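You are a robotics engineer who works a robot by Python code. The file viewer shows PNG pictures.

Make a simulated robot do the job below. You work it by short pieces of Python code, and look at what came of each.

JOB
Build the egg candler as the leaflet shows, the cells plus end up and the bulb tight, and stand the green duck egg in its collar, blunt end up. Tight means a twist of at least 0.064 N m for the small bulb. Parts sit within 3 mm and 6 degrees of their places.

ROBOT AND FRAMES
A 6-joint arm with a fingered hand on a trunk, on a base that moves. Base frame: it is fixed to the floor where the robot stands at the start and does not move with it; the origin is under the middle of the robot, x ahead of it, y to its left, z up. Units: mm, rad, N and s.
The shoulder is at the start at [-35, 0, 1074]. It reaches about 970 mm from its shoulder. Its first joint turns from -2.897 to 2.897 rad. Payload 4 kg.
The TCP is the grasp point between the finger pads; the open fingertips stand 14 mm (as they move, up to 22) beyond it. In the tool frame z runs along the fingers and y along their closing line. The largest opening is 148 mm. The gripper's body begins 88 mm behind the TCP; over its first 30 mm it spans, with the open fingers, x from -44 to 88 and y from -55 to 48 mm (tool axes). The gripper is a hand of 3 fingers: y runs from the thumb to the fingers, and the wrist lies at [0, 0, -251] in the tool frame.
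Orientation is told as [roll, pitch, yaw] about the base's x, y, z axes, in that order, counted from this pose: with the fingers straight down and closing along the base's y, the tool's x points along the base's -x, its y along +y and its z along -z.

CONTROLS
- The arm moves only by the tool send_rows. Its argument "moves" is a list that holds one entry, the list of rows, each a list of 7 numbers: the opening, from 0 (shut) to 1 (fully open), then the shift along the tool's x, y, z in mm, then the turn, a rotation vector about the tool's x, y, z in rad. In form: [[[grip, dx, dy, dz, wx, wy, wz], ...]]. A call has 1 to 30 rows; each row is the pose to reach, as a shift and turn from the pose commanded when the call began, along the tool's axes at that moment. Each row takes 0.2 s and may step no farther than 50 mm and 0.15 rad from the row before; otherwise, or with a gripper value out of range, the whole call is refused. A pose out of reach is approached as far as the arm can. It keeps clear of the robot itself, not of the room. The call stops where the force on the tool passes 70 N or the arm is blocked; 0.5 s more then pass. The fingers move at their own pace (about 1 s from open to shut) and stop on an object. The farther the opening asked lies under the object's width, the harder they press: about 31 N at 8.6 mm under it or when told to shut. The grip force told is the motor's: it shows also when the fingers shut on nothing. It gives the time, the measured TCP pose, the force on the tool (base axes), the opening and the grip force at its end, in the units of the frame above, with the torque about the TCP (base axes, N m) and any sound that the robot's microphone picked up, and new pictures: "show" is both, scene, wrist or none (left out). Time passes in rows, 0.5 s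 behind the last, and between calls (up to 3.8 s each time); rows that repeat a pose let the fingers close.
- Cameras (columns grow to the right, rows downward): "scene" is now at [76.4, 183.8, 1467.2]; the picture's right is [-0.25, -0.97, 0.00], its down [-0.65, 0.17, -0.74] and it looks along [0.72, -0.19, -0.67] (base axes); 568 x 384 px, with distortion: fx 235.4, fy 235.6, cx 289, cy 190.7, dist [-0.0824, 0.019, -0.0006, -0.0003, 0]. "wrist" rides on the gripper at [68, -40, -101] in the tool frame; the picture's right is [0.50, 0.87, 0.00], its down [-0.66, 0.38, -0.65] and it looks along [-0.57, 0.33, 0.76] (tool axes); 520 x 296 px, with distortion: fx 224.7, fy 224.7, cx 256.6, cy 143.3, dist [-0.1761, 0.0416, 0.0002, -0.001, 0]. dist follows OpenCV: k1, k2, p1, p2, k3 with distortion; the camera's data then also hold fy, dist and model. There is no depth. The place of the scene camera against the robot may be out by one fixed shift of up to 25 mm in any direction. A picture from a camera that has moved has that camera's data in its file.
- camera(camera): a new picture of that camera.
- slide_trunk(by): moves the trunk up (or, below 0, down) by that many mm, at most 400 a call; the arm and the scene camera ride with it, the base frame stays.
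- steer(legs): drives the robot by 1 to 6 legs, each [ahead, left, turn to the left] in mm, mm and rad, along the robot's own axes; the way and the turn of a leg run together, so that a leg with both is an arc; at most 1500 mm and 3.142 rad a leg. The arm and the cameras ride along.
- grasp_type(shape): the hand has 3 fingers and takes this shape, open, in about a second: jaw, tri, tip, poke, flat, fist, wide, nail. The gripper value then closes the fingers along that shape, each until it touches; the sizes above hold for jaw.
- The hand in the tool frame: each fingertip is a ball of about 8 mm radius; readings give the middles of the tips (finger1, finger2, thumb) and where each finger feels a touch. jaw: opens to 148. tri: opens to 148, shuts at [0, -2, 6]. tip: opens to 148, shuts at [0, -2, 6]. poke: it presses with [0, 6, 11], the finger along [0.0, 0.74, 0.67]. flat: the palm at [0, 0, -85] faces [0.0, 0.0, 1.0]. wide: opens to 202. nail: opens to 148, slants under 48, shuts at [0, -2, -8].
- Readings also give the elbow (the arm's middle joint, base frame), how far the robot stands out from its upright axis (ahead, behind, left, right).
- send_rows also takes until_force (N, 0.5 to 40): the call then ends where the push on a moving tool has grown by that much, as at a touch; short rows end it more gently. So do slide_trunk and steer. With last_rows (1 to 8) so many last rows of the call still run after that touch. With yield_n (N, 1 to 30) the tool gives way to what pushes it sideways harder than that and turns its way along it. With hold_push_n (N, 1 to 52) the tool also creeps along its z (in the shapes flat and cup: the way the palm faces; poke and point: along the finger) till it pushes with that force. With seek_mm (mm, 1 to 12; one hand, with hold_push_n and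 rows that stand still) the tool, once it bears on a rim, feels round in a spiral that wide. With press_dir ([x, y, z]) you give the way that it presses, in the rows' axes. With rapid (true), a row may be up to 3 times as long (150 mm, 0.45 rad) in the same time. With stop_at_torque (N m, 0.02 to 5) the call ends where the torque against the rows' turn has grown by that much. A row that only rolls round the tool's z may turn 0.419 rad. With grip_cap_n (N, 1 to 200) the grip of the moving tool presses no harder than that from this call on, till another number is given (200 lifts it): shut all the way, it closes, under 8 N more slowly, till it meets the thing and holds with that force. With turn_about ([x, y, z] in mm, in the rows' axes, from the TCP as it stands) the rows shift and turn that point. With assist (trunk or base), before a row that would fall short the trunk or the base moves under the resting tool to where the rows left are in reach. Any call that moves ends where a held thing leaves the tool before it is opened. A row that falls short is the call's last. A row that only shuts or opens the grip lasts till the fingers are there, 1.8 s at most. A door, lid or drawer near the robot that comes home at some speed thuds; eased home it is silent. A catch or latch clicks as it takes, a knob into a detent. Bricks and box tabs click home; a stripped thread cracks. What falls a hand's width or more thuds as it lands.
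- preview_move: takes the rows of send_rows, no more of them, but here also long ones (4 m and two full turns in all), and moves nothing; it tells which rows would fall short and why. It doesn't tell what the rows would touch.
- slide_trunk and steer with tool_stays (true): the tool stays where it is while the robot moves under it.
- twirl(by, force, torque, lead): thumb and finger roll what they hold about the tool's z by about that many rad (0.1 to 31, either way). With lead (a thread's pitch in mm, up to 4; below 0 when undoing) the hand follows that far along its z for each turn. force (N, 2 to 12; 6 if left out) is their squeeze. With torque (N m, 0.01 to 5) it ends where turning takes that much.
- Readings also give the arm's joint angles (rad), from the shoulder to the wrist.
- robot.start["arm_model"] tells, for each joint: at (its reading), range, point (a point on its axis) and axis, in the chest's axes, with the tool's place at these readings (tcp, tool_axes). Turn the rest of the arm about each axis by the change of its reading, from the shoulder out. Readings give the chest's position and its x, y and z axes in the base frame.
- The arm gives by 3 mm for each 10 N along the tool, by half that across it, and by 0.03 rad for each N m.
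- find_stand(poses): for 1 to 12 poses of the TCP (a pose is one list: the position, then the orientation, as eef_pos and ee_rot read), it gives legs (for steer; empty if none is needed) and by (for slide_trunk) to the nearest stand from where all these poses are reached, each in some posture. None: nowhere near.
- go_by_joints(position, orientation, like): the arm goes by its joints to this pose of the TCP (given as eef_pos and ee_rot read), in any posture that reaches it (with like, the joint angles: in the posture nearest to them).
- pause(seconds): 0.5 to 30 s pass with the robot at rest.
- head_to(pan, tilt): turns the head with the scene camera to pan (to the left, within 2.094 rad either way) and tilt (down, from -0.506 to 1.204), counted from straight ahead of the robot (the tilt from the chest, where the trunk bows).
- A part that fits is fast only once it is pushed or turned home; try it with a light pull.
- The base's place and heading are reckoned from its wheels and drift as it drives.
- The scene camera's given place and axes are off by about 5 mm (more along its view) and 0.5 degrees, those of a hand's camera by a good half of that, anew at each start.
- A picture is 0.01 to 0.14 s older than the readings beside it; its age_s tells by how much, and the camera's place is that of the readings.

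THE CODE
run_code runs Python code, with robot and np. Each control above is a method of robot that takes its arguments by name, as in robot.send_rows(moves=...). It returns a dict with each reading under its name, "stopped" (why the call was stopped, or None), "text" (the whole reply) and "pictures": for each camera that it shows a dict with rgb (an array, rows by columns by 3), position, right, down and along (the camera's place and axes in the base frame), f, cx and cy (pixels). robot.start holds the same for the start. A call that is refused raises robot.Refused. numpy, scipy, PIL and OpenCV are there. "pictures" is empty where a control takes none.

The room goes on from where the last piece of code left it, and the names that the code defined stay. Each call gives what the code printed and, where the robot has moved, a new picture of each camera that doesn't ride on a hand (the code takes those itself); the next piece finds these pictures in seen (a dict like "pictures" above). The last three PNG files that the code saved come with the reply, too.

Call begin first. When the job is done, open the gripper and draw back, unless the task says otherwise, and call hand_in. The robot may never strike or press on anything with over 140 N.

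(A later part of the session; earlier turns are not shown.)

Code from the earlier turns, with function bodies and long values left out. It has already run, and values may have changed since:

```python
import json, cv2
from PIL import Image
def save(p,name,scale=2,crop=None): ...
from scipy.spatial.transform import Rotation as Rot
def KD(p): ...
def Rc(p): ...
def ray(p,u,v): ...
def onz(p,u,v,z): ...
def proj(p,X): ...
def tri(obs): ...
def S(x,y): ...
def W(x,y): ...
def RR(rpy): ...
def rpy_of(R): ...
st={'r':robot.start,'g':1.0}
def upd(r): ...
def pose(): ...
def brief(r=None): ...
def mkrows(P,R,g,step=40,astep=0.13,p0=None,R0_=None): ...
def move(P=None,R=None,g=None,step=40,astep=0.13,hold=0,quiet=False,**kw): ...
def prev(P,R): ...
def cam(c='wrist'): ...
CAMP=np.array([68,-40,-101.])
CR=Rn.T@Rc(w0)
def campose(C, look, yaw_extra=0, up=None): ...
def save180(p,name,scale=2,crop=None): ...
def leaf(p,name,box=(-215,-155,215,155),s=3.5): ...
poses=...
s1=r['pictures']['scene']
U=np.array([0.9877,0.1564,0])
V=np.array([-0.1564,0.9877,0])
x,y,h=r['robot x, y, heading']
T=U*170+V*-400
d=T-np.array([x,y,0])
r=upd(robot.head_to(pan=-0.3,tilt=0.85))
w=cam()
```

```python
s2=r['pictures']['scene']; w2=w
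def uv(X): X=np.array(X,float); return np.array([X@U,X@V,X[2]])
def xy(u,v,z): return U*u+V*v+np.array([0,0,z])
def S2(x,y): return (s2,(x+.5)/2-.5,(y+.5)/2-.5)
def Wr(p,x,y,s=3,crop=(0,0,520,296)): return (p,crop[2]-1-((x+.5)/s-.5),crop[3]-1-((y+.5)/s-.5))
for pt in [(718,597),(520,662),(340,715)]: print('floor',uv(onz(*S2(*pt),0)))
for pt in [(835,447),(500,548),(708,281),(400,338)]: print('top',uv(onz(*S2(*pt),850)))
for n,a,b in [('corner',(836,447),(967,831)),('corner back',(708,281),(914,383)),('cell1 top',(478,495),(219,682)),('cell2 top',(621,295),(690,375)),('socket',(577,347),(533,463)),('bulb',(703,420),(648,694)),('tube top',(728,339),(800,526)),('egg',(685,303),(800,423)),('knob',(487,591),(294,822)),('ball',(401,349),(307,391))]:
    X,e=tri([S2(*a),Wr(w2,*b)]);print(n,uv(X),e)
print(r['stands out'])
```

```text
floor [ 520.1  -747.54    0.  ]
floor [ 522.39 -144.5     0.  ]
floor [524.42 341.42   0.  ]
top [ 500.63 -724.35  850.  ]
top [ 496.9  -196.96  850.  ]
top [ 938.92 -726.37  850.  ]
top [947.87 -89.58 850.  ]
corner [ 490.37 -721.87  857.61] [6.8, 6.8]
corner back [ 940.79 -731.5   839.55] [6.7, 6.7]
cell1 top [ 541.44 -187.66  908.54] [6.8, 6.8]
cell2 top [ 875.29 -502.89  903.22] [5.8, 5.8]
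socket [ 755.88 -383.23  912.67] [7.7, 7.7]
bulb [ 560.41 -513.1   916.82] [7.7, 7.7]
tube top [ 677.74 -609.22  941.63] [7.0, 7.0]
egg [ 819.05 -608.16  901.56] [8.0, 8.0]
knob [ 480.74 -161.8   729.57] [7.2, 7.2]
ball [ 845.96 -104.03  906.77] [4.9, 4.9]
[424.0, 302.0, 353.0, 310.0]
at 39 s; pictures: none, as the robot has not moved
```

```python
r=upd(robot.steer(legs=[[55,0,0]])); print(r['robot x, y, heading'],r['stopped']); brief()
r=upd(robot.slide_trunk(by=80)); brief(); print(r['chest position'],r['stands out'])
for n,p in dict(cell2=(878,-503,885),cell2up=(878,-503,1000),egg=(820,-608,895),collar=(790,-15,870),collar_up=(790,-15,1000),top=(756,-383,1060),cell1=(541,-188,890)).items():
    print(n); prev(xy(*p),RR([0,0,-0.37]))
```

```text
[287.5, -369.5, 0.165] None
t 40.5 pos [618.8, -517.4, 1229.6] rot [0.001, -0.004, -0.341] F [0.6, 0.4, -0.6] M [-0.01, -0.03, 0.0] w 201.8 gf 0.0 stop: None
t 42.0 pos [618.3, -517.5, 1308.7] rot [-0.001, -0.002, -0.343] F [-0.2, -0.5, 0.1] M [-0.01, -0.02, 0.01] w 201.8 gf 0.0 stop: None
[247.3, -374.4, 1162.5] [422.0, 260.0, 353.0, 310.0]
cell2
every row is in reach
fingertips at the last pose, as now bent (base frame): [[877.0, -273.0, 898.0], [1055.0, -342.0, 898.0], [908.0, -460.0, 900.0]]
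cell2up
every row is in reach
fingertips at the last pose, as now bent (base frame): [[877.0, -273.0, 1013.0], [1055.0, -342.0, 1013.0], [907.0, -461.0, 1015.0]]
egg
every row is in reach
fingertips at the last pose, as now bent (base frame): [[836.0, -386.0, 908.0], [1015.0, -455.0, 908.0], [867.0, -573.0, 910.0]]
collar
every row is in reach
fingertips at the last pose, as now bent (base frame): [[713.0, 195.0, 883.0], [891.0, 126.0, 884.0], [744.0, 7.0, 885.0]]
collar_up
every row is in reach
fingertips at the last pose, as now bent (base frame): [[713.0, 195.0, 1013.0], [891.0, 126.0, 1014.0], [743.0, 7.0, 1015.0]]
top
every row is in reach
fingertips at the last pose, as now bent (base frame): [[737.0, -174.0, 1073.0], [916.0, -243.0, 1073.0], [768.0, -361.0, 1075.0]]
cell1
every row is in reach
fingertips at the last pose, as now bent (base frame): [[494.0, -15.0, 903.0], [673.0, -84.0, 903.0], [525.0, -203.0, 905.0]]
at 42 s; pictures: scene
```

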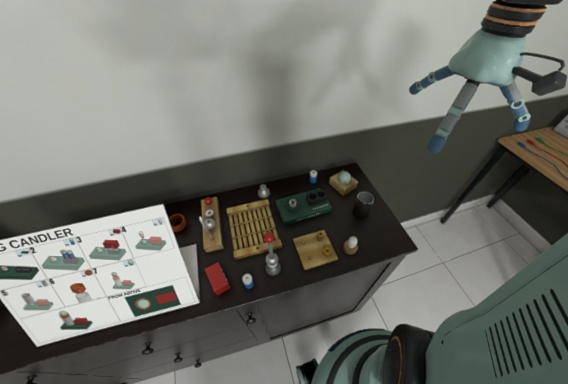

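```python
views=[]
def snap(tag=''):
    p=cam(); p=dict(p); P,Rn=pose(); p['tcp']=P;p['R']=Rn;p['tag']=tag;p['joints']=st['r']['joint angles']; views.append(p); return p
H=0.157
def Ry(az): return RR([0,0,az+H-0.5236])   # camera looks along table azimuth az
def lookpos(u,v,z,az,back):
    return xy(u-back*np.cos(az),v-back*np.sin(az),z)
move(xy(640,-470,1150),Ry(0))
for az,back,z in [(0,130,1080),(0,70,1010),(0.8,80,1020),(1.45,80,1030),(-0.8,80,1030),(-1.57,80,1030),(-2.4,40,1030),(-3.14,20,1030)]:
    move(lookpos(755,-440,z,az,back),Ry(az),hold=2); snap('base')
def sheet(ps,name,s=1.5,cols=2):
    ims=[p['rgb'][::-1,::-1] for p in ps]
    while len(ims)%cols: ims.append(ims[0]*0)
    save(np.vstack([np.hstack(ims[i:i+cols]) for i in range(0,len(ims),cols)]),name,s)
sheet(views[:4],'a.png'); sheet(views[4:8],'b.png')
```

```text
t 43.7 pos [706.7, -364.0, 1151.0] rot [-0.004, 0.0, -0.359] F [-0.4, -0.2, 0.2] M [0.04, 0.01, 0.01] w 201.8 gf 0.0 stop: None
    {"joints allow a turn about the tool's z of": [4.189, -1.745]}
t 44.9 pos [686.0, -336.7, 1079.2] rot [0.007, 0.002, -0.371] F [0.9, -0.9, 0.4] M [-0.02, 0.0, 0.0] w 201.8 gf 0.1 stop: None
    {'mean force': [-0.24, 0.13, -0.23], "joints allow a turn about the tool's z of": [4.014, -1.745]}
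t 46.2 pos [745.0, -328.0, 1010.9] rot [-0.002, -0.005, -0.37] F [0.6, -0.2, -0.2] M [0.0, 0.02, 0.06] w 201.8 gf 0.0 stop: None
    {'mean force': [0.28, 0.04, 0.15], "joints allow a turn about the tool's z of": [4.014, -1.92]}
t 48.3 pos [769.6, -381.5, 1020.4] rot [0.001, 0.004, 0.435] F [-0.4, -0.3, 0.0] M [0.0, -0.03, -0.02] w 201.8 gf 0.1 stop: None
    {'mean force': [0.16, -0.15, 0.05], "joints allow a turn about the tool's z of": [5.061, -0.873]}
t 49.7 pos [816.8, -396.5, 1029.5] rot [-0.001, 0.002, 1.084] F [0.3, 0.1, 0.2] M [-0.03, -0.01, -0.03] w 201.8 gf 0.0 stop: None
    {'mean force': [0.45, -0.04, -0.07], "joints allow a turn about the tool's z of": [5.585, -0.175]}
t 53.8 pos [750.6, -269.5, 1030.2] rot [0.004, -0.003, -1.164] F [-0.1, 0.5, -0.8] M [0.04, -0.01, 0.0] w 201.8 gf 0.1 stop: None
    {'mean force': [0.14, 0.68, -0.25], "joints allow a turn about the tool's z of": [3.142, -2.793]}
t 55.6 pos [802.3, -236.4, 1030.4] rot [-0.001, 0.002, -1.94] F [1.0, 0.1, -0.2] M [0.01, -0.04, 0.04] w 201.8 gf 0.0 stop: None
    {'mean force': [0.26, 0.17, 0.04], "joints allow a turn about the tool's z of": [2.269, -3.491]}
t 57.5 pos [839.0, -285.3, 1029.7] rot [-0.005, -0.002, -2.767] F [-0.1, 0.6, -0.4] M [0.03, 0.04, 0.0] w 201.8 gf 0.1 stop: None
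    {'mean force': [-0.44, -0.23, 0.11], "joints allow a turn about the tool's z of": [1.571, -4.363]}
t 59.2 pos [834.6, -313.5, 1030.6] rot [-0.003, 0.001, 2.778] F [0.4, 0.0, -0.4] M [-0.02, -0.01, 0.0] w 201.8 gf 0.1 stop: None
    {'mean force': [0.13, -0.3, 0.4], "joints allow a turn about the tool's z of": [0.873, -5.061]}
at 59 s; pictures: scene, a.png, b.png
```

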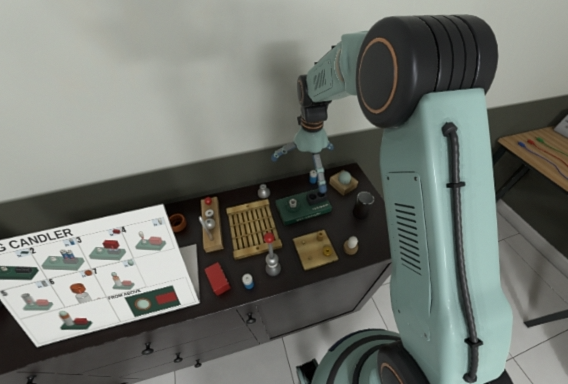

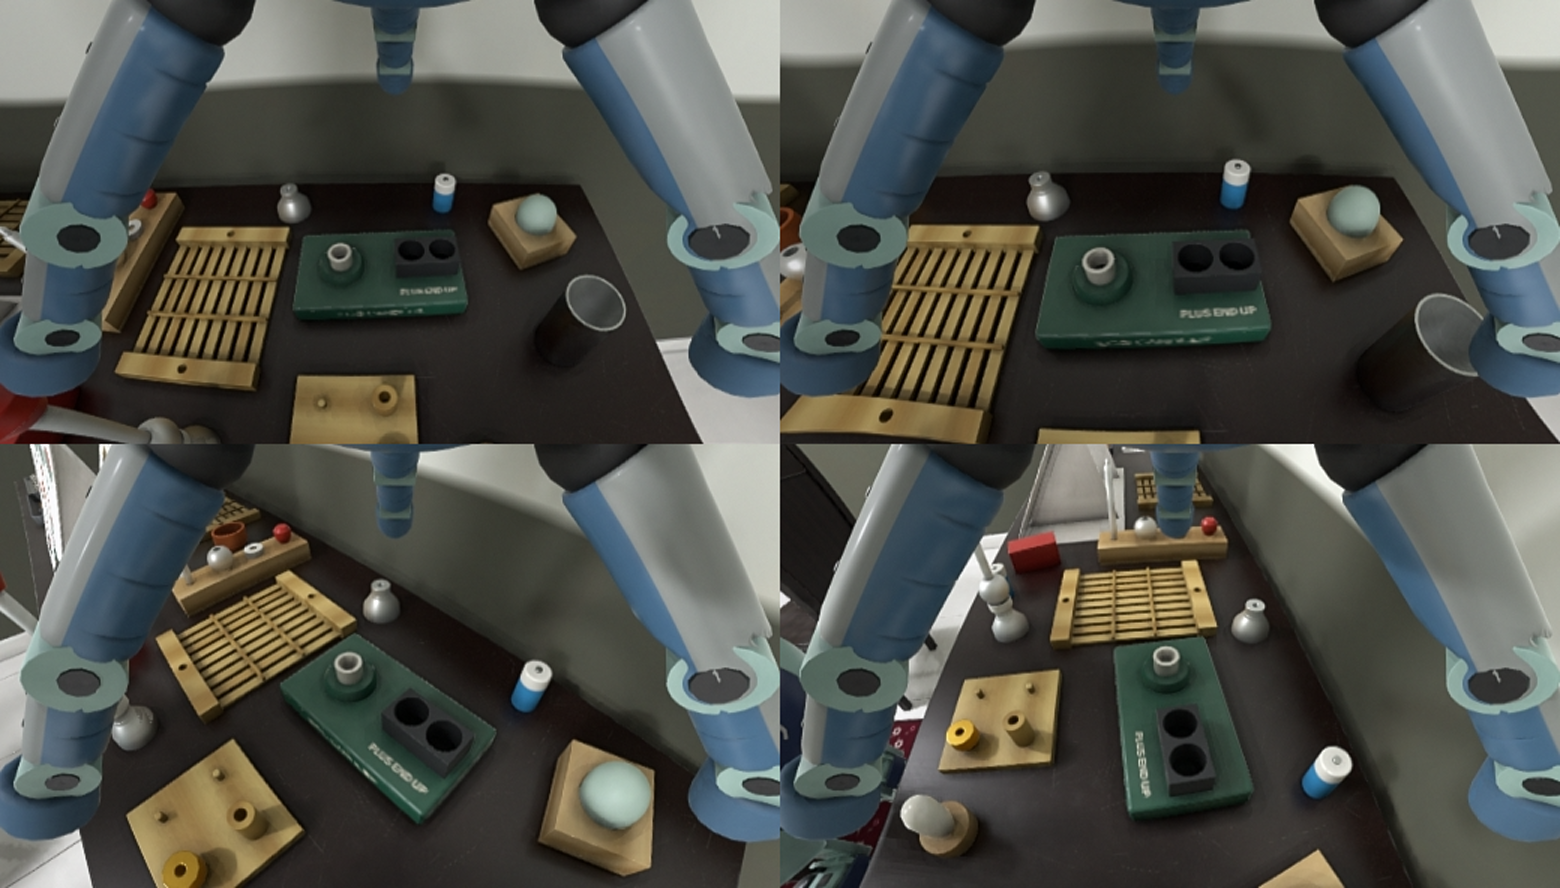

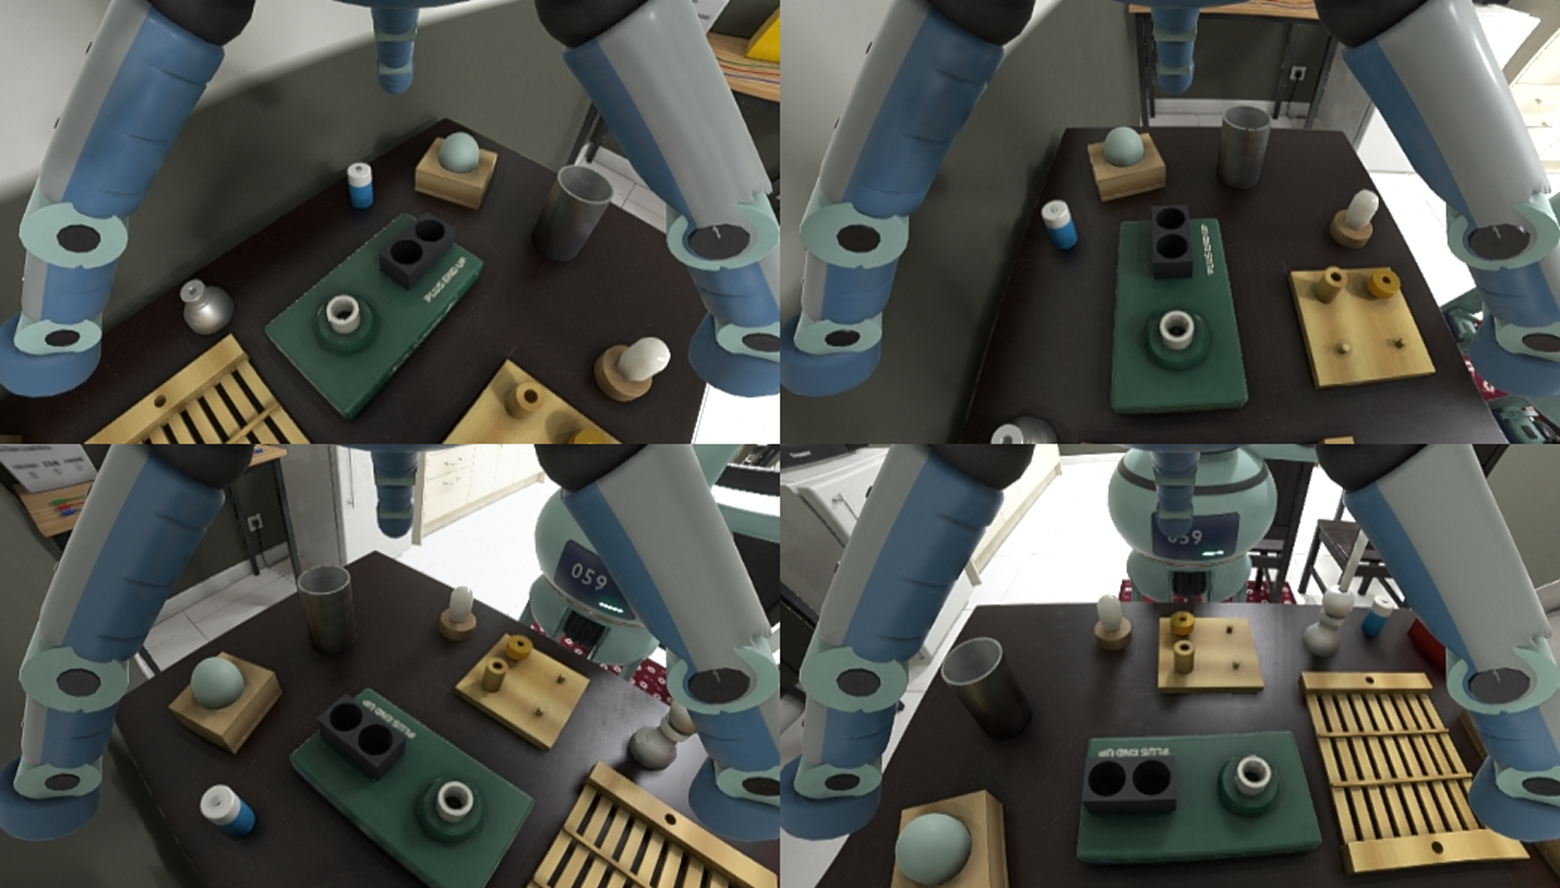

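```python
def Sh(i,x,y,first=0,s=1.5,cols=2):
    k=i-first; x-= (k%cols)*520*s; y-=(k//cols)*296*s
    return (i,519-((x+.5)/s-.5),295-((y+.5)/s-.5))
L={'socket':[(0,339,250),(1,1098,259),(2,348,662),(3,1166,656),(4,342,308),(5,1177,325),(6,455,797),(7,1255,771)],
'h1':[(0,411,250),(1,1195,257),(2,411,711),(3,1181,721),(4,405,250),(5,1171,245),(6,376,740),(7,1152,777)],
'h2':[(0,442,249),(1,1237,256),(2,444,736),(3,1187,760),(4,430,230),(5,1170,218),(6,345,717),(7,1106,777)],
'nub2':[(0,445,179),(1,1237,166),(2,537,668),(3,1336,760),(4,359,169),(5,1054,209),(6,219,800)],
'wtube':[(0,385,397),(2,242,815),(3,1015,720),(4,530,396),(5,1335,277),(6,496,666),(7,1184,649)],
'rackfar':[(0,230,233),(1,960,233),(2,311,596),(3,1199,591),(4,160,401),(7,1438,847)],
'racknear':[(0,182,369),(1,885,415),(2,184,667),(3,1065,600),(6,670,818),(7,1369,680)],
'tube':[(0,595,302),(4,584,185),(5,1246,119),(6,324,580),(7,972,660)],
'vase':[(0,289,188),(1,1040,178),(2,380,585),(3,1255,605),(4,191,290)],
'disc':[(2,180,869),(3,959,732),(5,1385,279),(6,519,643),(7,1182,618)]}
OB={k:[Sh(i,x,y,0 if i<4 else 4) for i,x,y in v] for k,v in L.items()}
LM={}
for k,v in OB.items():
    X,e=tri([(views[i],a,b) for i,a,b in v]); LM[k]=X; print(k,uv(X),e)
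for p in views: print(p['R'].T@(p['position']-p['tcp']), Rot.from_matrix(CR.T@p['R'].T@Rc(p)).as_rotvec()*1000)
```

```text
socket [ 753.94 -382.63  904.35] [1.4, 0.0, 0.6, 2.3, 0.7, 0.8, 1.2, 1.5]
h1 [ 757.51 -455.83  902.84] [1.6, 0.6, 0.4, 1.4, 1.1, 1.1, 0.8, 0.9]
h2 [ 758.43 -488.65  901.94] [1.2, 0.4, 0.9, 0.8, 0.6, 0.5, 0.3, 1.1]
nub2 [ 871.72 -503.78  899.39] [1.0, 0.2, 1.6, 1.6, 0.8, 0.2, 1.2]
wtube [ 614.96 -430.45  888.89] [1.1, 0.7, 1.4, 0.7, 0.9, 1.4, 0.8]
rackfar [ 812.26 -226.91  863.47] [0.5, 6.0, 0.9, 5.0, 1.2, 2.6]
racknear [ 636.42 -229.63  865.83] [1.3, 1.8, 2.4, 1.7, 1.8, 0.4]
tube [ 673.68 -610.92  933.41] [0.3, 1.2, 1.1, 0.9, 1.4]
vase [ 868.06 -300.37  888.07] [0.7, 0.5, 0.5, 1.1, 1.1]
disc [ 559.57 -431.99  881.43] [1.3, 1.5, 0.4, 0.7, 1.0]
[  69.23  -38.38 -100.63] [ 0.61  0.07 -3.72]
[  68.05  -38.59 -100.86] [ 3.33  1.43 -2.08]
[  68.15  -38.44 -100.07] [ 0.86 -1.42 -1.41]
[ 67.99 -40.05 -99.72] [ 1.52 -0.42 -0.55]
[  70.02  -38.99 -100.67] [ 1.61  0.95 -1.41]
[  68.27  -38.66 -100.53] [ 2.55 -2.14 -1.41]
[  68.41  -39.18 -100.94] [ 1.29 -0.64 -3.83]
[ 67.8  -40.29 -99.31] [ 0.04  2.42 -1.13]
at 59 s; pictures: none, as the robot has not moved
```

```python
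def ortho(p,c,half=25,s=5,half_v=None):
    # top view around base point c; picture up = +U, right = -V
    hv=half_v or half
    a=(np.arange(int(2*half*s))+.5)/s-half; b=(np.arange(int(2*hv*s))+.5)/s-hv
    X=np.array(c)[None,None,:]-a[:,None,None]*U-b[None,:,None]*V
    q=proj(p,X.reshape(-1,3)).reshape(len(a),len(b),2).astype(np.float32)
    return cv2.remap(p['rgb'],q[...,0],q[...,1],cv2.INTER_CUBIC)
def gam(im,g=0.6): return (255*(im/255.)**g).astype(np.uint8)
rows=[]
for k in ['socket','h1','h2','nub2','wtube','disc']:
    row=[]
    for i in range(8):
        im=gam(ortho(views[i],LM[k],20,4.5)); cv2.drawMarker(im,(90,90),(255,0,0),cv2.MARKER_CROSS,10,1); row.append(im)
    rows.append(np.hstack(row))
Image.fromarray(np.vstack(rows)).save('a.png')
```

```text
at 59 s; pictures: a.png
```

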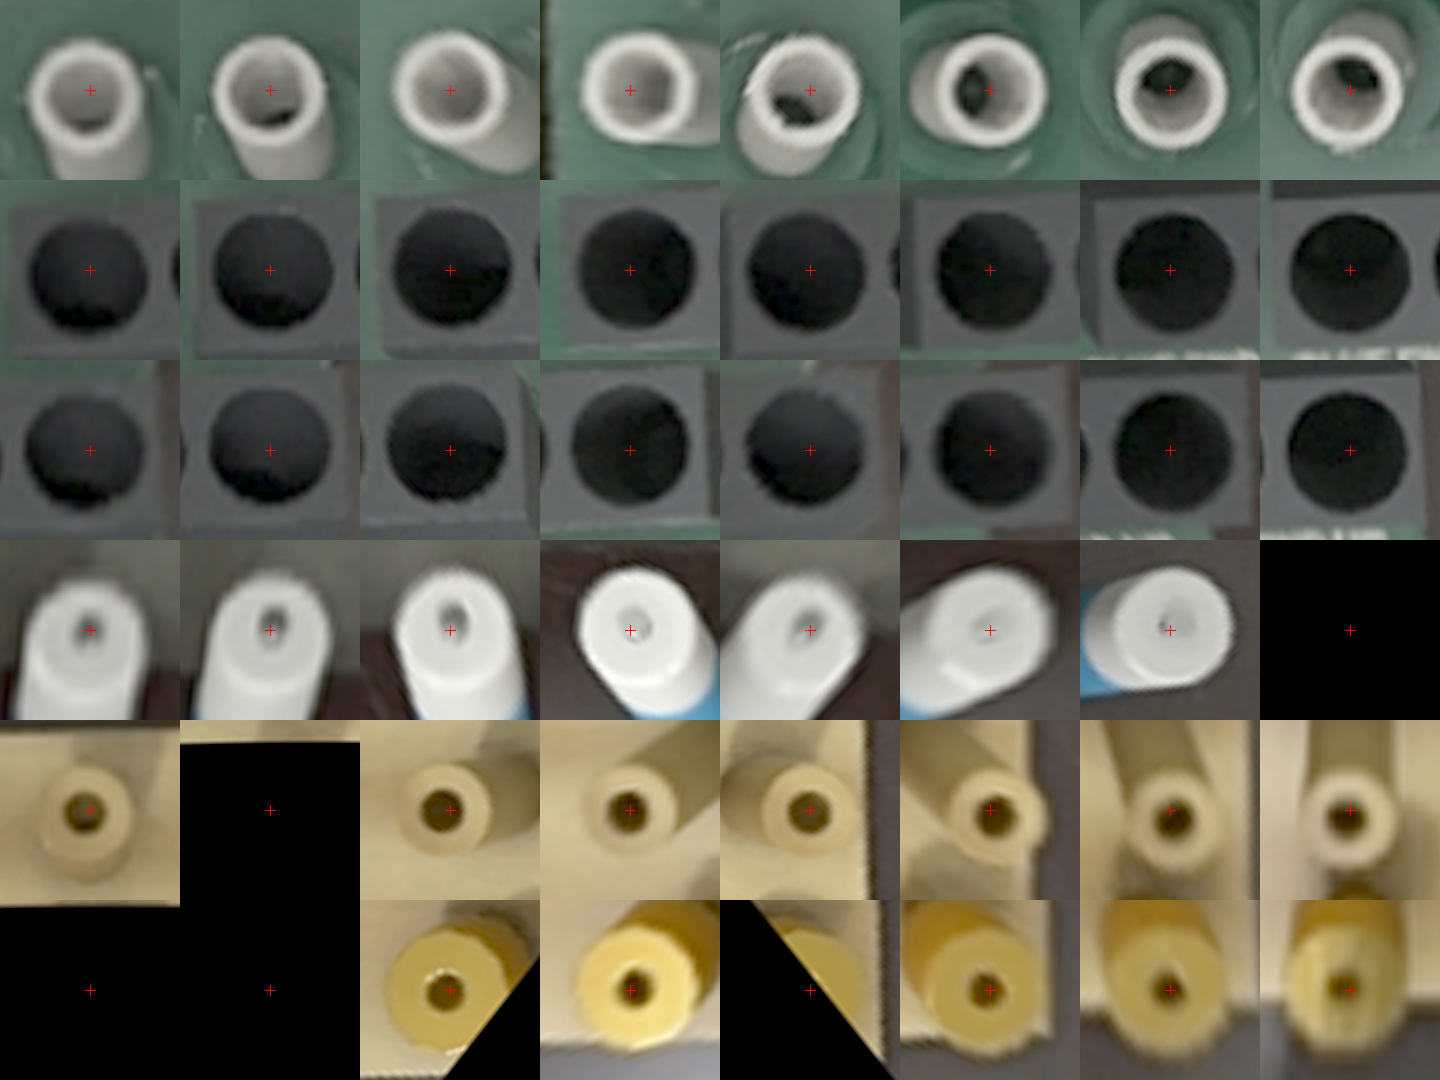

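```python
from scipy.optimize import minimize, least_squares
from scipy.ndimage import map_coordinates, gaussian_filter
def gray(p,ch=None):
    im=(p['rgb']/255.)**0.6
    return im.mean(2) if ch is None else im@np.array(ch)
th=np.linspace(0,2*np.pi,72,endpoint=False); CS=np.c_[np.cos(th),np.sin(th),0*th]
def samp(p,G,X):
    q=proj(p,X); return map_coordinates(G,[q[:,1],q[:,0]],order=1,mode='nearest')
def fitcirc(p,c,r,mode,d=1.0,rng=3,fixr=False,mask=None,ch=None):
    G=gaussian_filter(gray(p,ch),0.5); cs=CS if mask is None else CS[mask]
    def f(x):
        cc=c+np.array([x[0],x[1],0]); rr=r+(0 if fixr else x[2])
        if mode=='ridge': v=2*samp(p,G,cc+cs*rr)-samp(p,G,cc+cs*(rr+2.2*d))-samp(p,G,cc+cs*(rr-2.2*d))
        else: v=(samp(p,G,cc+cs*(rr+d))-samp(p,G,cc+cs*(rr-d)))*(1 if mode=='dark' else -1)
        return -np.mean(np.sign(v)*np.abs(v)**0.7)
    g=np.arange(-rng,rng+.1,1.0); best=min(((f([a,b,0]),a,b) for a in g for b in g))
    x0=np.array([best[1],best[2],0.]); res=minimize(f,x0,method='Nelder-Mead',options=dict(initial_simplex=np.vstack([x0,x0+np.eye(3)*0.6]),xatol=0.02,fatol=1e-5))
    return c+np.array([res.x[0],res.x[1],0]), r+(0 if fixr else res.x[2]), -res.fun
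spec={'socket':(10.3,'ridge'),'h1':(13.2,'dark'),'h2':(13.2,'dark'),'wtube':(4.3,'dark'),'disc':(4,'dark'),'rackfar':(4,'dark'),'racknear':(4,'dark')}
OB2={}
for k,(rr,m) in spec.items():
    OB2[k]=[];rs=[]
    for i,a,b in OB[k]:
        c0=onz(views[i],a,b,LM[k][2]); c,r_,sc=fitcirc(views[i],c0,rr,m,rng=2); OB2[k].append((i,*proj(views[i],c)[0])); rs.append(r_)
    X,e=tri([(views[i],a,b) for i,a,b in OB2[k]]); print(k,uv(X),e,np.array(rs))
CR0=np.array([[0.5,0.866,0],[-0.6556,0.3786,-0.6533],[-0.5659,0.3263,0.7571]]).T; CR0=Rot.from_matrix(CR0).as_matrix()
def corr(p,x,mode):
    q=dict(p)
    if mode=='cam':
        R=Rc(p); R=Rot.from_matrix(R).as_matrix(); Rt=R@CR0.T
        q['position']=p['position']+Rt@x[:3]; R=R@Rot.from_rotvec(x[3:6]).as_matrix()
    else:
        q['position']=p['tcp']+p['R']@(CAMP+x[:3]); R=p['R']@CR0@Rot.from_rotvec(x[3:6]).as_matrix()
    q['right'],q['down'],q['along']=R.T; return q
keys=list(OB2)
for mode in ('cam','tcp'):
    def res(x):
        vs=[corr(p,x,mode) for p in views]; o=[]
        for j,k in enumerate(keys):
            for i,a,b in OB2[k]: o+=list(proj(vs[i],x[6+3*j:9+3*j])[0]-[a,b])
        return np.r_[o,x[:3]/3*0.4,x[3:6]/0.006*0.4]
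    sol=least_squares(res,np.r_[np.zeros(6),np.concatenate([LM[k] for k in keys])],x_scale='jac',loss='soft_l1',f_scale=0.6)
    print(mode,sol.x[:3],sol.x[3:6]*1000,'rms',np.sqrt(np.mean(sol.fun**2)))
    for j,k in enumerate(keys): print('  ',k,uv(sol.x[6+3*j:9+3*j]))
```

```text
socket [ 753.61 -382.46  904.01] [1.4, 0.2, 0.8, 1.4, 0.9, 0.8, 1.1, 0.7] [10.21 10.4  10.35 10.33 10.34 10.38 10.33 10.29]
h1 [ 757.14 -456.25  902.6 ] [1.1, 0.2, 0.8, 0.9, 0.8, 0.5, 0.7, 0.7] [13.17 13.18 13.13 13.08 13.07 13.04 13.2  13.35]
h2 [ 758.61 -488.13  902.55] [1.2, 0.3, 0.9, 1.0, 0.8, 0.4, 0.8, 0.6] [13.11 13.24 13.25 13.25 12.97 12.98 13.23 13.43]
wtube [ 614.52 -430.19  890.39] [1.0, 0.7, 0.9, 0.4, 0.6, 0.9, 0.4] [4.64 4.67 4.49 4.67 4.39 4.17 3.99]
disc [ 558.6  -431.32  880.31] [0.8, 1.1, 0.4, 0.6, 1.2] [4.03 3.78 3.74 3.39 3.43]
rackfar [ 811.05 -228.92  864.9 ] [0.5, 0.6, 0.7, 1.7, 1.0, 1.1] [4.61 4.29 3.4  3.54 4.81 4.61]
racknear [ 636.31 -229.07  865.82] [1.1, 1.0, 0.8, 1.8, 1.4, 0.4] [4.41 4.64 4.26 3.51 4.56 4.12]
cam [ 4.55 -0.77  0.67] [-6.93 -5.88  3.06] rms 0.3497292613244819
   socket [ 754.26 -381.39  900.29]
   h1 [ 757.48 -456.66  898.81]
   h2 [ 758.81 -489.19  898.8 ]
   wtube [ 612.46 -429.19  886.75]
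   disc [ 555.66 -430.16  877.02]
   rackfar [ 813.19 -226.24  861.58]
   racknear [ 635.74 -225.27  862.3 ]
tcp [2.72 1.16 0.6 ] [-6.36 -5.87  4.03] rms 0.24533185112918168
   socket [ 753.93 -382.9   904.33]
   h1 [ 756.93 -457.    902.91]
   h2 [ 758.18 -489.01  902.94]
   wtube [ 614.16 -429.95  890.96]
   disc [ 557.76 -430.51  880.62]
   rackfar [ 811.94 -230.82  866.98]
   racknear [ 637.48 -228.8   866.62]
at 59 s; pictures: none, as the robot has not moved
```

```python
print('ball',uv(tri([S2(522,402),S(1015,255)])[0]),'rod',uv(tri([S2(381,369),S(752,245)])[0]))
move(xy(740,-440,1060),Ry(-2.0),quiet=True)
move(xy(700,-480,1060),Ry(0),quiet=True)
def tilt(az,t): # tilt camera more downward (t>0) about horizontal axis
    ax=np.array([-np.sin(az+H),np.cos(az+H),0]); return Rot.from_rotvec(ax*t).as_matrix()@Ry(az)
for u,v,z,az,t in [(690,-560,1050,0,0),(780,-450,1020,0,0.35),(740,-330,1050,0,0),(700,-330,1180,0,0.4),(600,-180,1170,0,0.45),(740,-200,1160,1.2,0.2)]:
    move(xy(u,v,z),tilt(az,t),hold=2); snap('s')
sheet(views[8:12],'a.png'); sheet(views[12:14],'b.png',2.5,1)
```

```text
ball [ 582.49 -262.34 1033.95] rod [722.28 -94.81 999.07]
t 66.2 pos [769.8, -443.2, 1049.0] rot [0.0, -0.001, -0.369] F [-0.1, 0.1, 0.9] M [0.0, 0.0, 0.01] w 201.8 gf 0.1 stop: None
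    {'mean force': [-0.1, -0.54, 0.07], "joints allow a turn about the tool's z of": [4.363, -1.571]}
t 67.8 pos [839.6, -322.3, 1021.6] rot [-0.18, 0.304, -0.39] F [0.3, -0.5, 0.7] M [-0.01, 0.04, -0.01] w 201.8 gf 0.0 stop: None
    {'mean force': [0.17, 0.14, 0.49], "joints allow a turn about the tool's z of": [4.014, -1.745]}
t 69.2 pos [783.2, -210.0, 1050.0] rot [0.001, -0.003, -0.366] F [0.1, -0.2, -0.1] M [0.0, -0.01, -0.01] w 201.8 gf 0.1 stop: None
    {'mean force': [-0.52, 0.38, 0.05], "joints allow a turn about the tool's z of": [3.84, -2.094]}
t 70.4 pos [742.5, -216.1, 1180.5] rot [-0.209, 0.339, -0.406] F [-0.5, -0.7, 0.2] M [0.02, -0.02, 0.01] w 201.8 gf 0.1 stop: None
    {'mean force': [-0.26, 0.02, 0.94], "joints allow a turn about the tool's z of": [3.84, -2.094]}
t 72.2 pos [620.4, -85.2, 1172.4] rot [-0.235, 0.39, -0.412] F [-0.3, 0.3, -0.4] M [0.04, -0.01, 0.0] w 201.8 gf 0.1 stop: None
    {'mean force': [-0.36, 0.38, 0.19], "joints allow a turn about the tool's z of": [3.491, -2.269]}
t 74.6 pos [762.9, -81.2, 1157.4] rot [-0.101, 0.178, 0.826] F [-0.4, -0.7, -0.1] M [0.0, 0.01, 0.0] w 201.8 gf 0.1 stop: None
    {'mean force': [0.24, -0.32, 0.15], "joints allow a turn about the tool's z of": [4.712, -1.222]}
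at 75 s; pictures: scene, a.png, b.png
```

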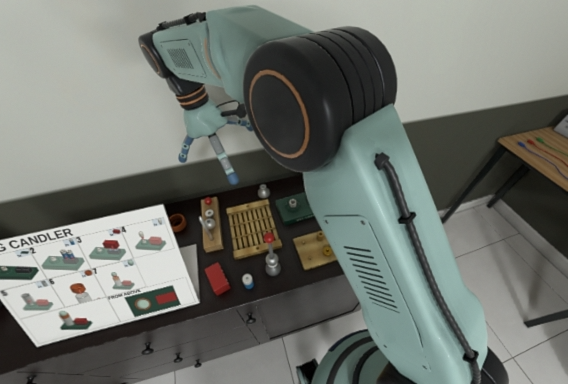

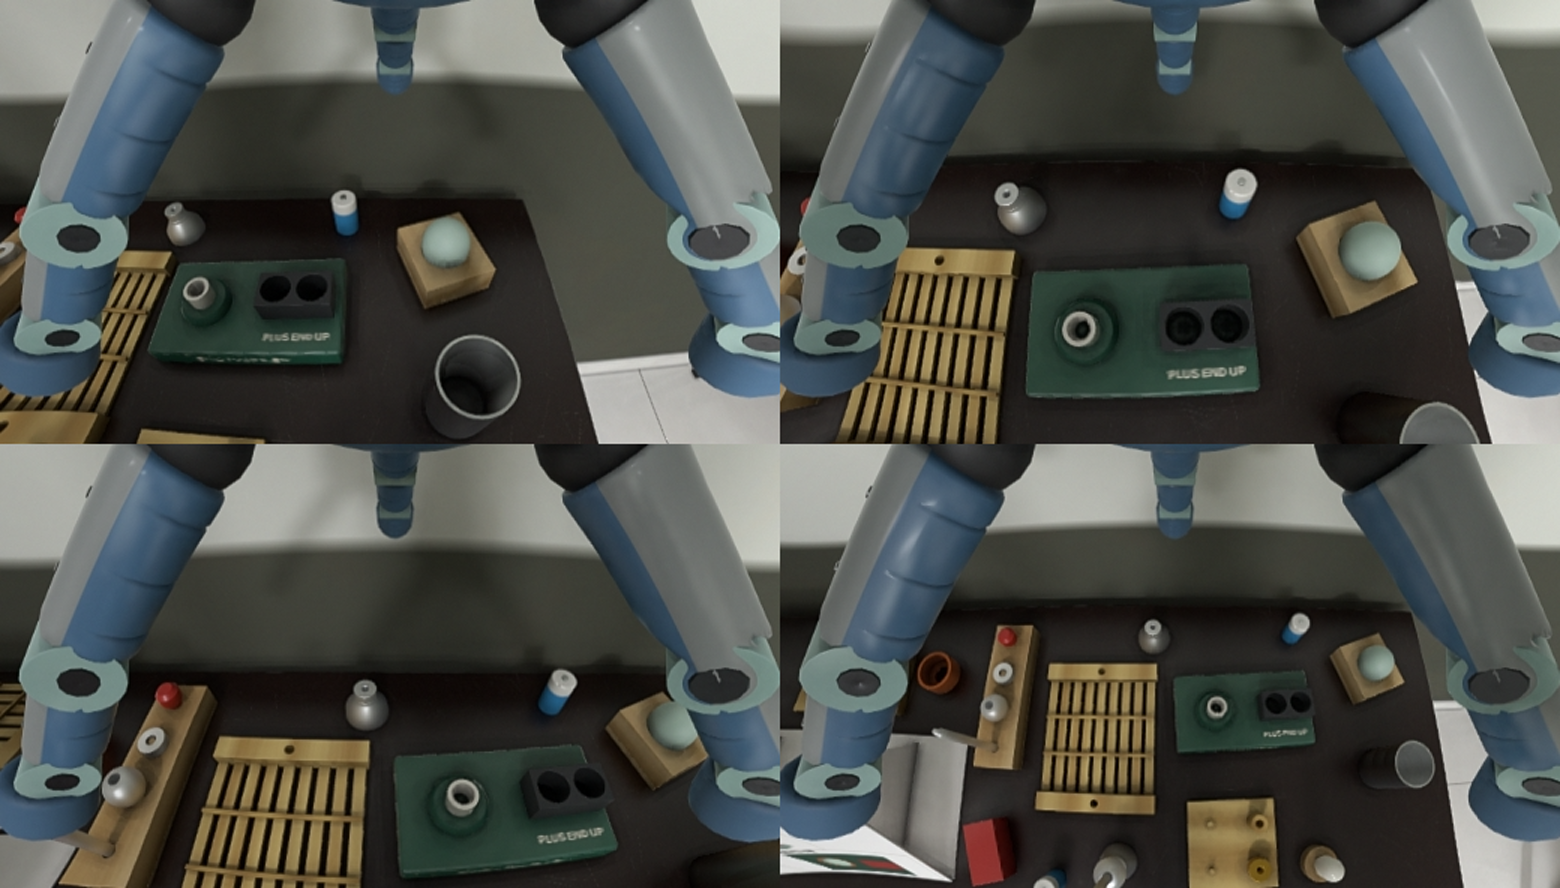

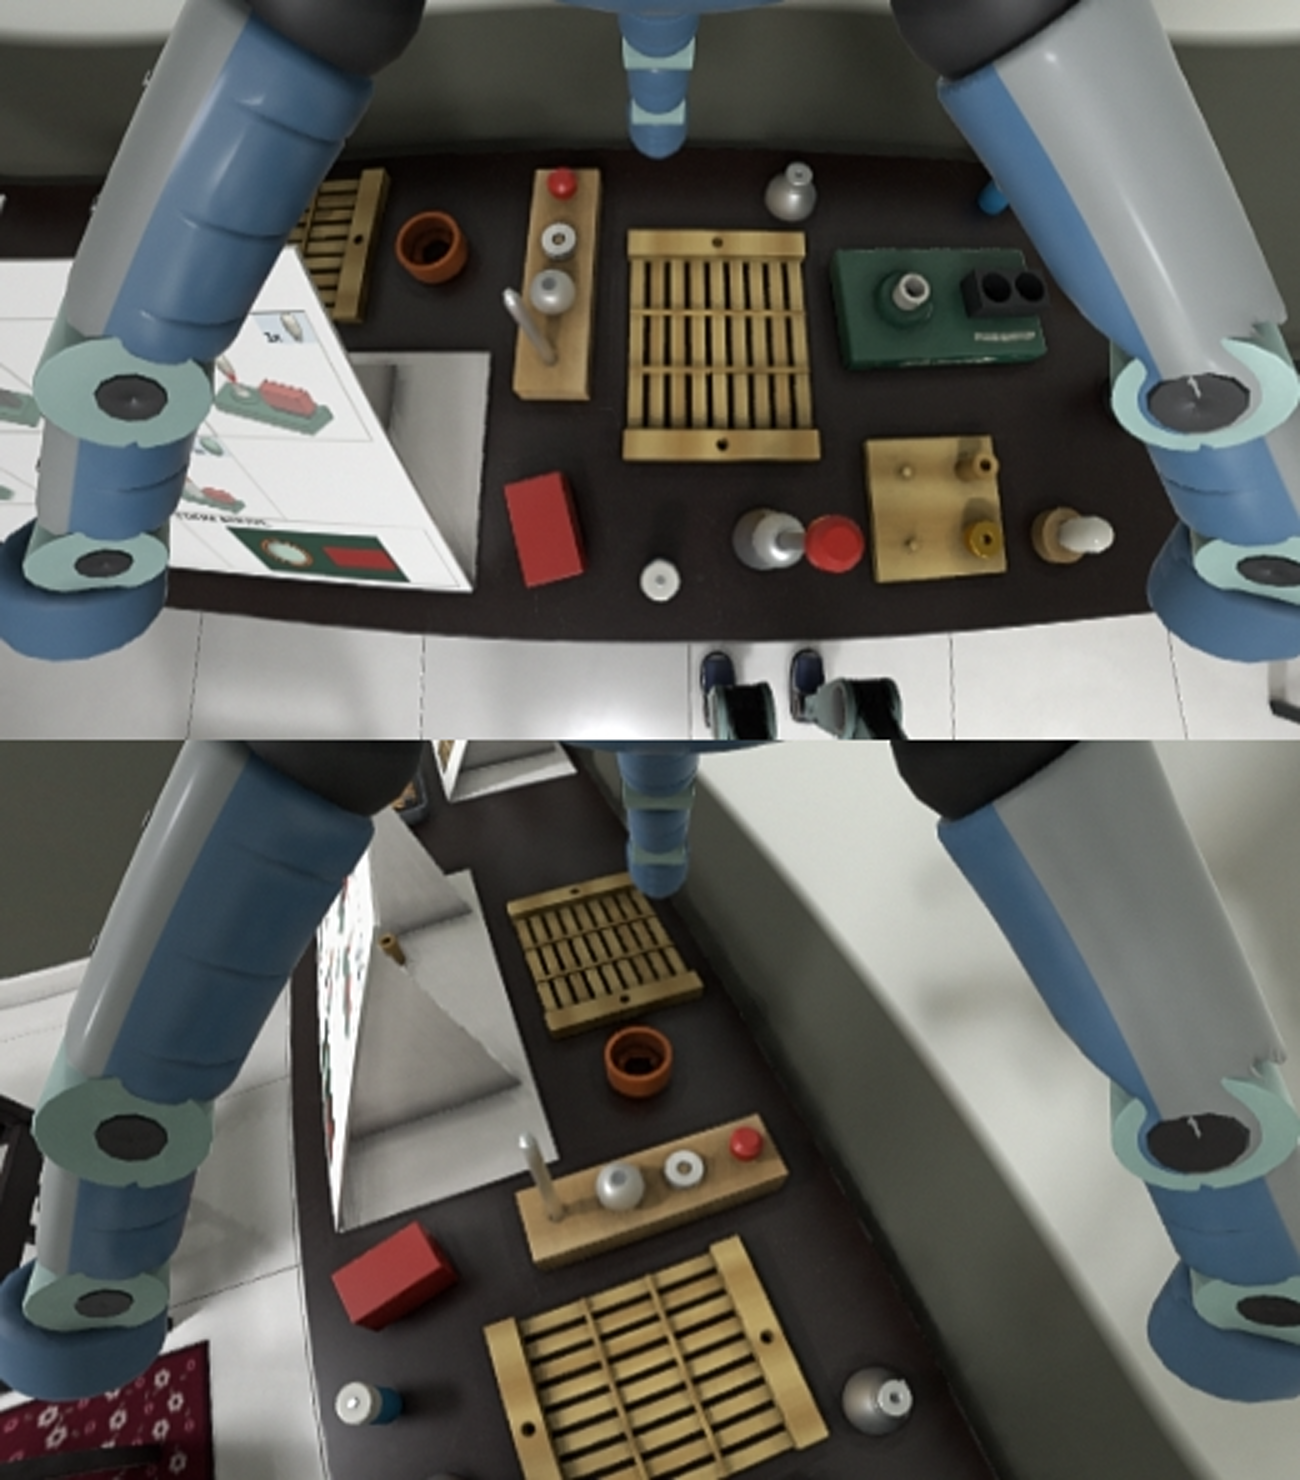

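```python
XC=sol.x[:6].copy(); LM.update({k:sol.x[6+3*j:9+3*j].copy() for j,k in enumerate(keys)})
def cv(i): return corr(views[i],XC,'tcp')
def observe(idx):
    for k,(rr,m) in spec.items():
        for i in idx:
            p=cv(i); q=proj(p,LM[k])[0]
            if not(8<q[0]<512 and 6<q[1]<290) or (LM[k]-p['position'])@p['along']<50: continue
            c,r_,sc=fitcirc(p,LM[k],rr,m,rng=3)
            ok=sc>(0.2 if m=='ridge' else 0.12) and abs(r_-rr)<1.3 and np.linalg.norm(c-LM[k])<4
            print(k,i,(c-LM[k])[:2],round(r_,2),round(sc,2),ok)
            if ok: OB2[k].append((i,*proj(p,c)[0]))
observe(range(8,14))
def BA(mode='tcp',pn=True):
    n=len(views); nk=len(keys)
    def res(x):
        vs=[]
        for i,p in enumerate(views):
            q=corr(p,x,mode)
            if pn:
                e=x[6+3*nk+6*i:12+3*nk+6*i]; q['position']=q['position']+e[:3]*0.4; R=Rot.from_rotvec(e[3:]*0.0012).as_matrix()@Rc(q); q['right'],q['down'],q['along']=R.T
            vs.append(q)
        o=[]
        for j,k in enumerate(keys):
            for i,a,b in OB2[k]: o+=list((proj(vs[i],x[6+3*j:9+3*j])[0]-[a,b])/0.2)
        return np.r_[o,x[:3]/3,x[3:6]/0.006,x[6+3*nk:]]
    s=least_squares(res,np.r_[XC,np.concatenate([LM[k] for k in keys]),np.zeros(6*n if pn else 0)],x_scale='jac',loss='soft_l1',f_scale=2,max_nfev=25)
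    cov=np.linalg.inv(s.jac.T@s.jac); sd=np.sqrt(np.diag(cov))
    print(mode,s.x[:3],sd[:3],s.x[3:6]*1000,sd[3:6]*1000,'cost',s.cost,len(s.fun)-len(s.x))
    for j,k in enumerate(keys): print('  ',k,uv(s.x[6+3*j:9+3*j]),sd[6+3*j:9+3*j])
    return s
sc_=BA('cam'); sol=BA('tcp')
```

```text
socket 8 [0.53 1.12] 10.42 0.46 True
socket 9 [0.07 1.18] 10.49 0.58 True
socket 10 [-0.54  1.19] 10.3 0.55 True
socket 11 [-0.5  -0.65] 10.36 0.4 True
socket 12 [-0.03 -3.12] 10.27 0.34 True
h1 8 [0.84 1.48] 13.17 0.26 True
h1 9 [-1.61  1.5 ] 12.12 0.28 True
h1 10 [-0.85  1.47] 13.23 0.25 True
h1 11 [-0.59 -0.83] 13.21 0.21 True
h1 12 [-0.12 -3.83] 13.01 0.19 True
h2 8 [0.87 1.67] 13.14 0.25 True
h2 9 [0.02 1.02] 13.36 0.26 True
h2 10 [-0.8   1.49] 13.25 0.25 True
h2 11 [-0.84 -0.8 ] 13.04 0.2 True
h2 12 [ 0.82 -3.67] 13.12 0.18 True
wtube 11 [-0.6  -0.51] 4.13 0.33 True
wtube 12 [-0.92 -3.39] 4.1 0.31 True
disc 11 [-0.07 -0.34] 3.7 0.27 True
disc 12 [-0.41 -4.21] 3.06 0.25 False
rackfar 8 [-0.91 -4.74] 3.26 0.17 False
rackfar 9 [-0.05  0.1 ] 4.52 0.37 True
rackfar 10 [-0.84  0.75] 4.6 0.32 True
rackfar 11 [-0.9 -0.7] 4.34 0.27 True
rackfar 12 [-0.2  -2.91] 4.53 0.25 True
rackfar 13 [-2.82 -0.85] 3.32 0.36 True
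racknear 11 [-0.19 -0.65] 4.18 0.39 True
racknear 12 [-1.56 -2.17] 3.35 0.35 True
racknear 13 [-1.34 -0.37] 4.25 0.41 True
cam [ 1.32 -0.38 -0.87] [0.35 0.32 1.11] [-5.28 -0.48 -2.35] [0.94 1.17 1.31] cost 45.58202762504519 127
   socket [ 753.44 -382.59  905.61] [0.21 0.2  1.09]
   h1 [ 756.98 -456.4   904.21] [0.21 0.21 1.09]
   h2 [ 758.63 -488.37  904.19] [0.22 0.23 1.09]
   wtube [ 614.33 -430.67  892.2 ] [0.28 0.28 1.1 ]
   disc [ 558.19 -431.69  881.98] [0.4  0.37 1.12]
   rackfar [ 809.7  -230.59  868.26] [0.4  0.38 1.13]
   racknear [ 635.96 -229.72  867.8 ] [0.4  0.39 1.13]
tcp [1.51 0.18 0.52] [0.35 0.32 1.11] [-5.   -0.19 -2.56] [0.93 1.16 1.29] cost 42.852053318531325 127
   socket [ 753.46 -382.85  904.71] [0.2  0.2  1.08]
   h1 [ 756.98 -456.67  903.36] [0.2  0.21 1.08]
   h2 [ 758.62 -488.64  903.37] [0.22 0.23 1.07]
   wtube [ 614.34 -430.97  891.3 ] [0.28 0.27 1.09]
   disc [ 558.04 -431.94  880.87] [0.39 0.36 1.11]
   rackfar [ 809.91 -230.7   867.33] [0.39 0.38 1.12]
   racknear [ 636.04 -229.84  866.77] [0.4  0.38 1.12]
at 75 s; pictures: none, as the robot has not moved
```

```python
XC=sol.x[:6].copy(); XCc=sc_.x[:6].copy()
LM.update({k:(sol.x[6+3*j:9+3*j]+sc_.x[6+3*j:9+3*j])/2 for j,k in enumerate(keys)})
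def cvp(p):
    a=corr(p,XC,'tcp'); b=corr(p,XCc,'cam'); q=dict(p); q['position']=(a['position']+b['position'])/2
    R=Rot.from_matrix((Rc(a)+Rc(b))/2).as_matrix(); q['right'],q['down'],q['along']=R.T; return q
def cv(i): return cvp(views[i])
move(xy(600,-250,1170),Ry(0.3),quiet=True)
n0=len(views)
for u,v,z,az,t in [(490,-190,1090,0.3,0.1),(520,-290,1090,1.0,0.0),(450,-150,1040,0,0.2),(440,-120,1020,-0.6,0.1)]:
    move(xy(u,v,z),tilt(az,t),hold=2); snap('c1')
sheet(views[n0:],'a.png')
```

```text
t 77.9 pos [512.5, -109.7, 1089.0] rot [-0.052, 0.091, -0.062] F [-0.7, 0.2, -0.6] M [0.02, 0.02, -0.04] w 201.8 gf 0.1 stop: None
    {'mean force': [-0.54, 0.37, -0.36], "joints allow a turn about the tool's z of": [3.665, -2.269]}
t 79.7 pos [559.6, -203.9, 1091.1] rot [0.0, 0.001, 0.628] F [-0.2, 0.3, 0.2] M [0.01, -0.02, -0.01] w 201.8 gf 0.1 stop: None
    {'mean force': [-0.06, -0.27, 0.19], "joints allow a turn about the tool's z of": [4.538, -1.396]}
t 81.9 pos [466.9, -80.1, 1041.1] rot [-0.101, 0.174, -0.378] F [0.1, -0.2, 0.7] M [0.01, -0.03, 0.0] w 201.8 gf 0.1 stop: None
    {'mean force': [-0.05, 0.07, -0.09], "joints allow a turn about the tool's z of": [3.316, -2.618]}
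t 83.5 pos [456.4, -47.9, 1018.5] rot [-0.052, 0.088, -0.969] F [0.0, 0.4, 0.6] M [0.01, -0.01, -0.01] w 201.8 gf 0.2 stop: None
    {'mean force': [-0.17, 0.16, 0.12], "joints allow a turn about the tool's z of": [2.618, -3.316]}
at 84 s; pictures: scene, a.png
```

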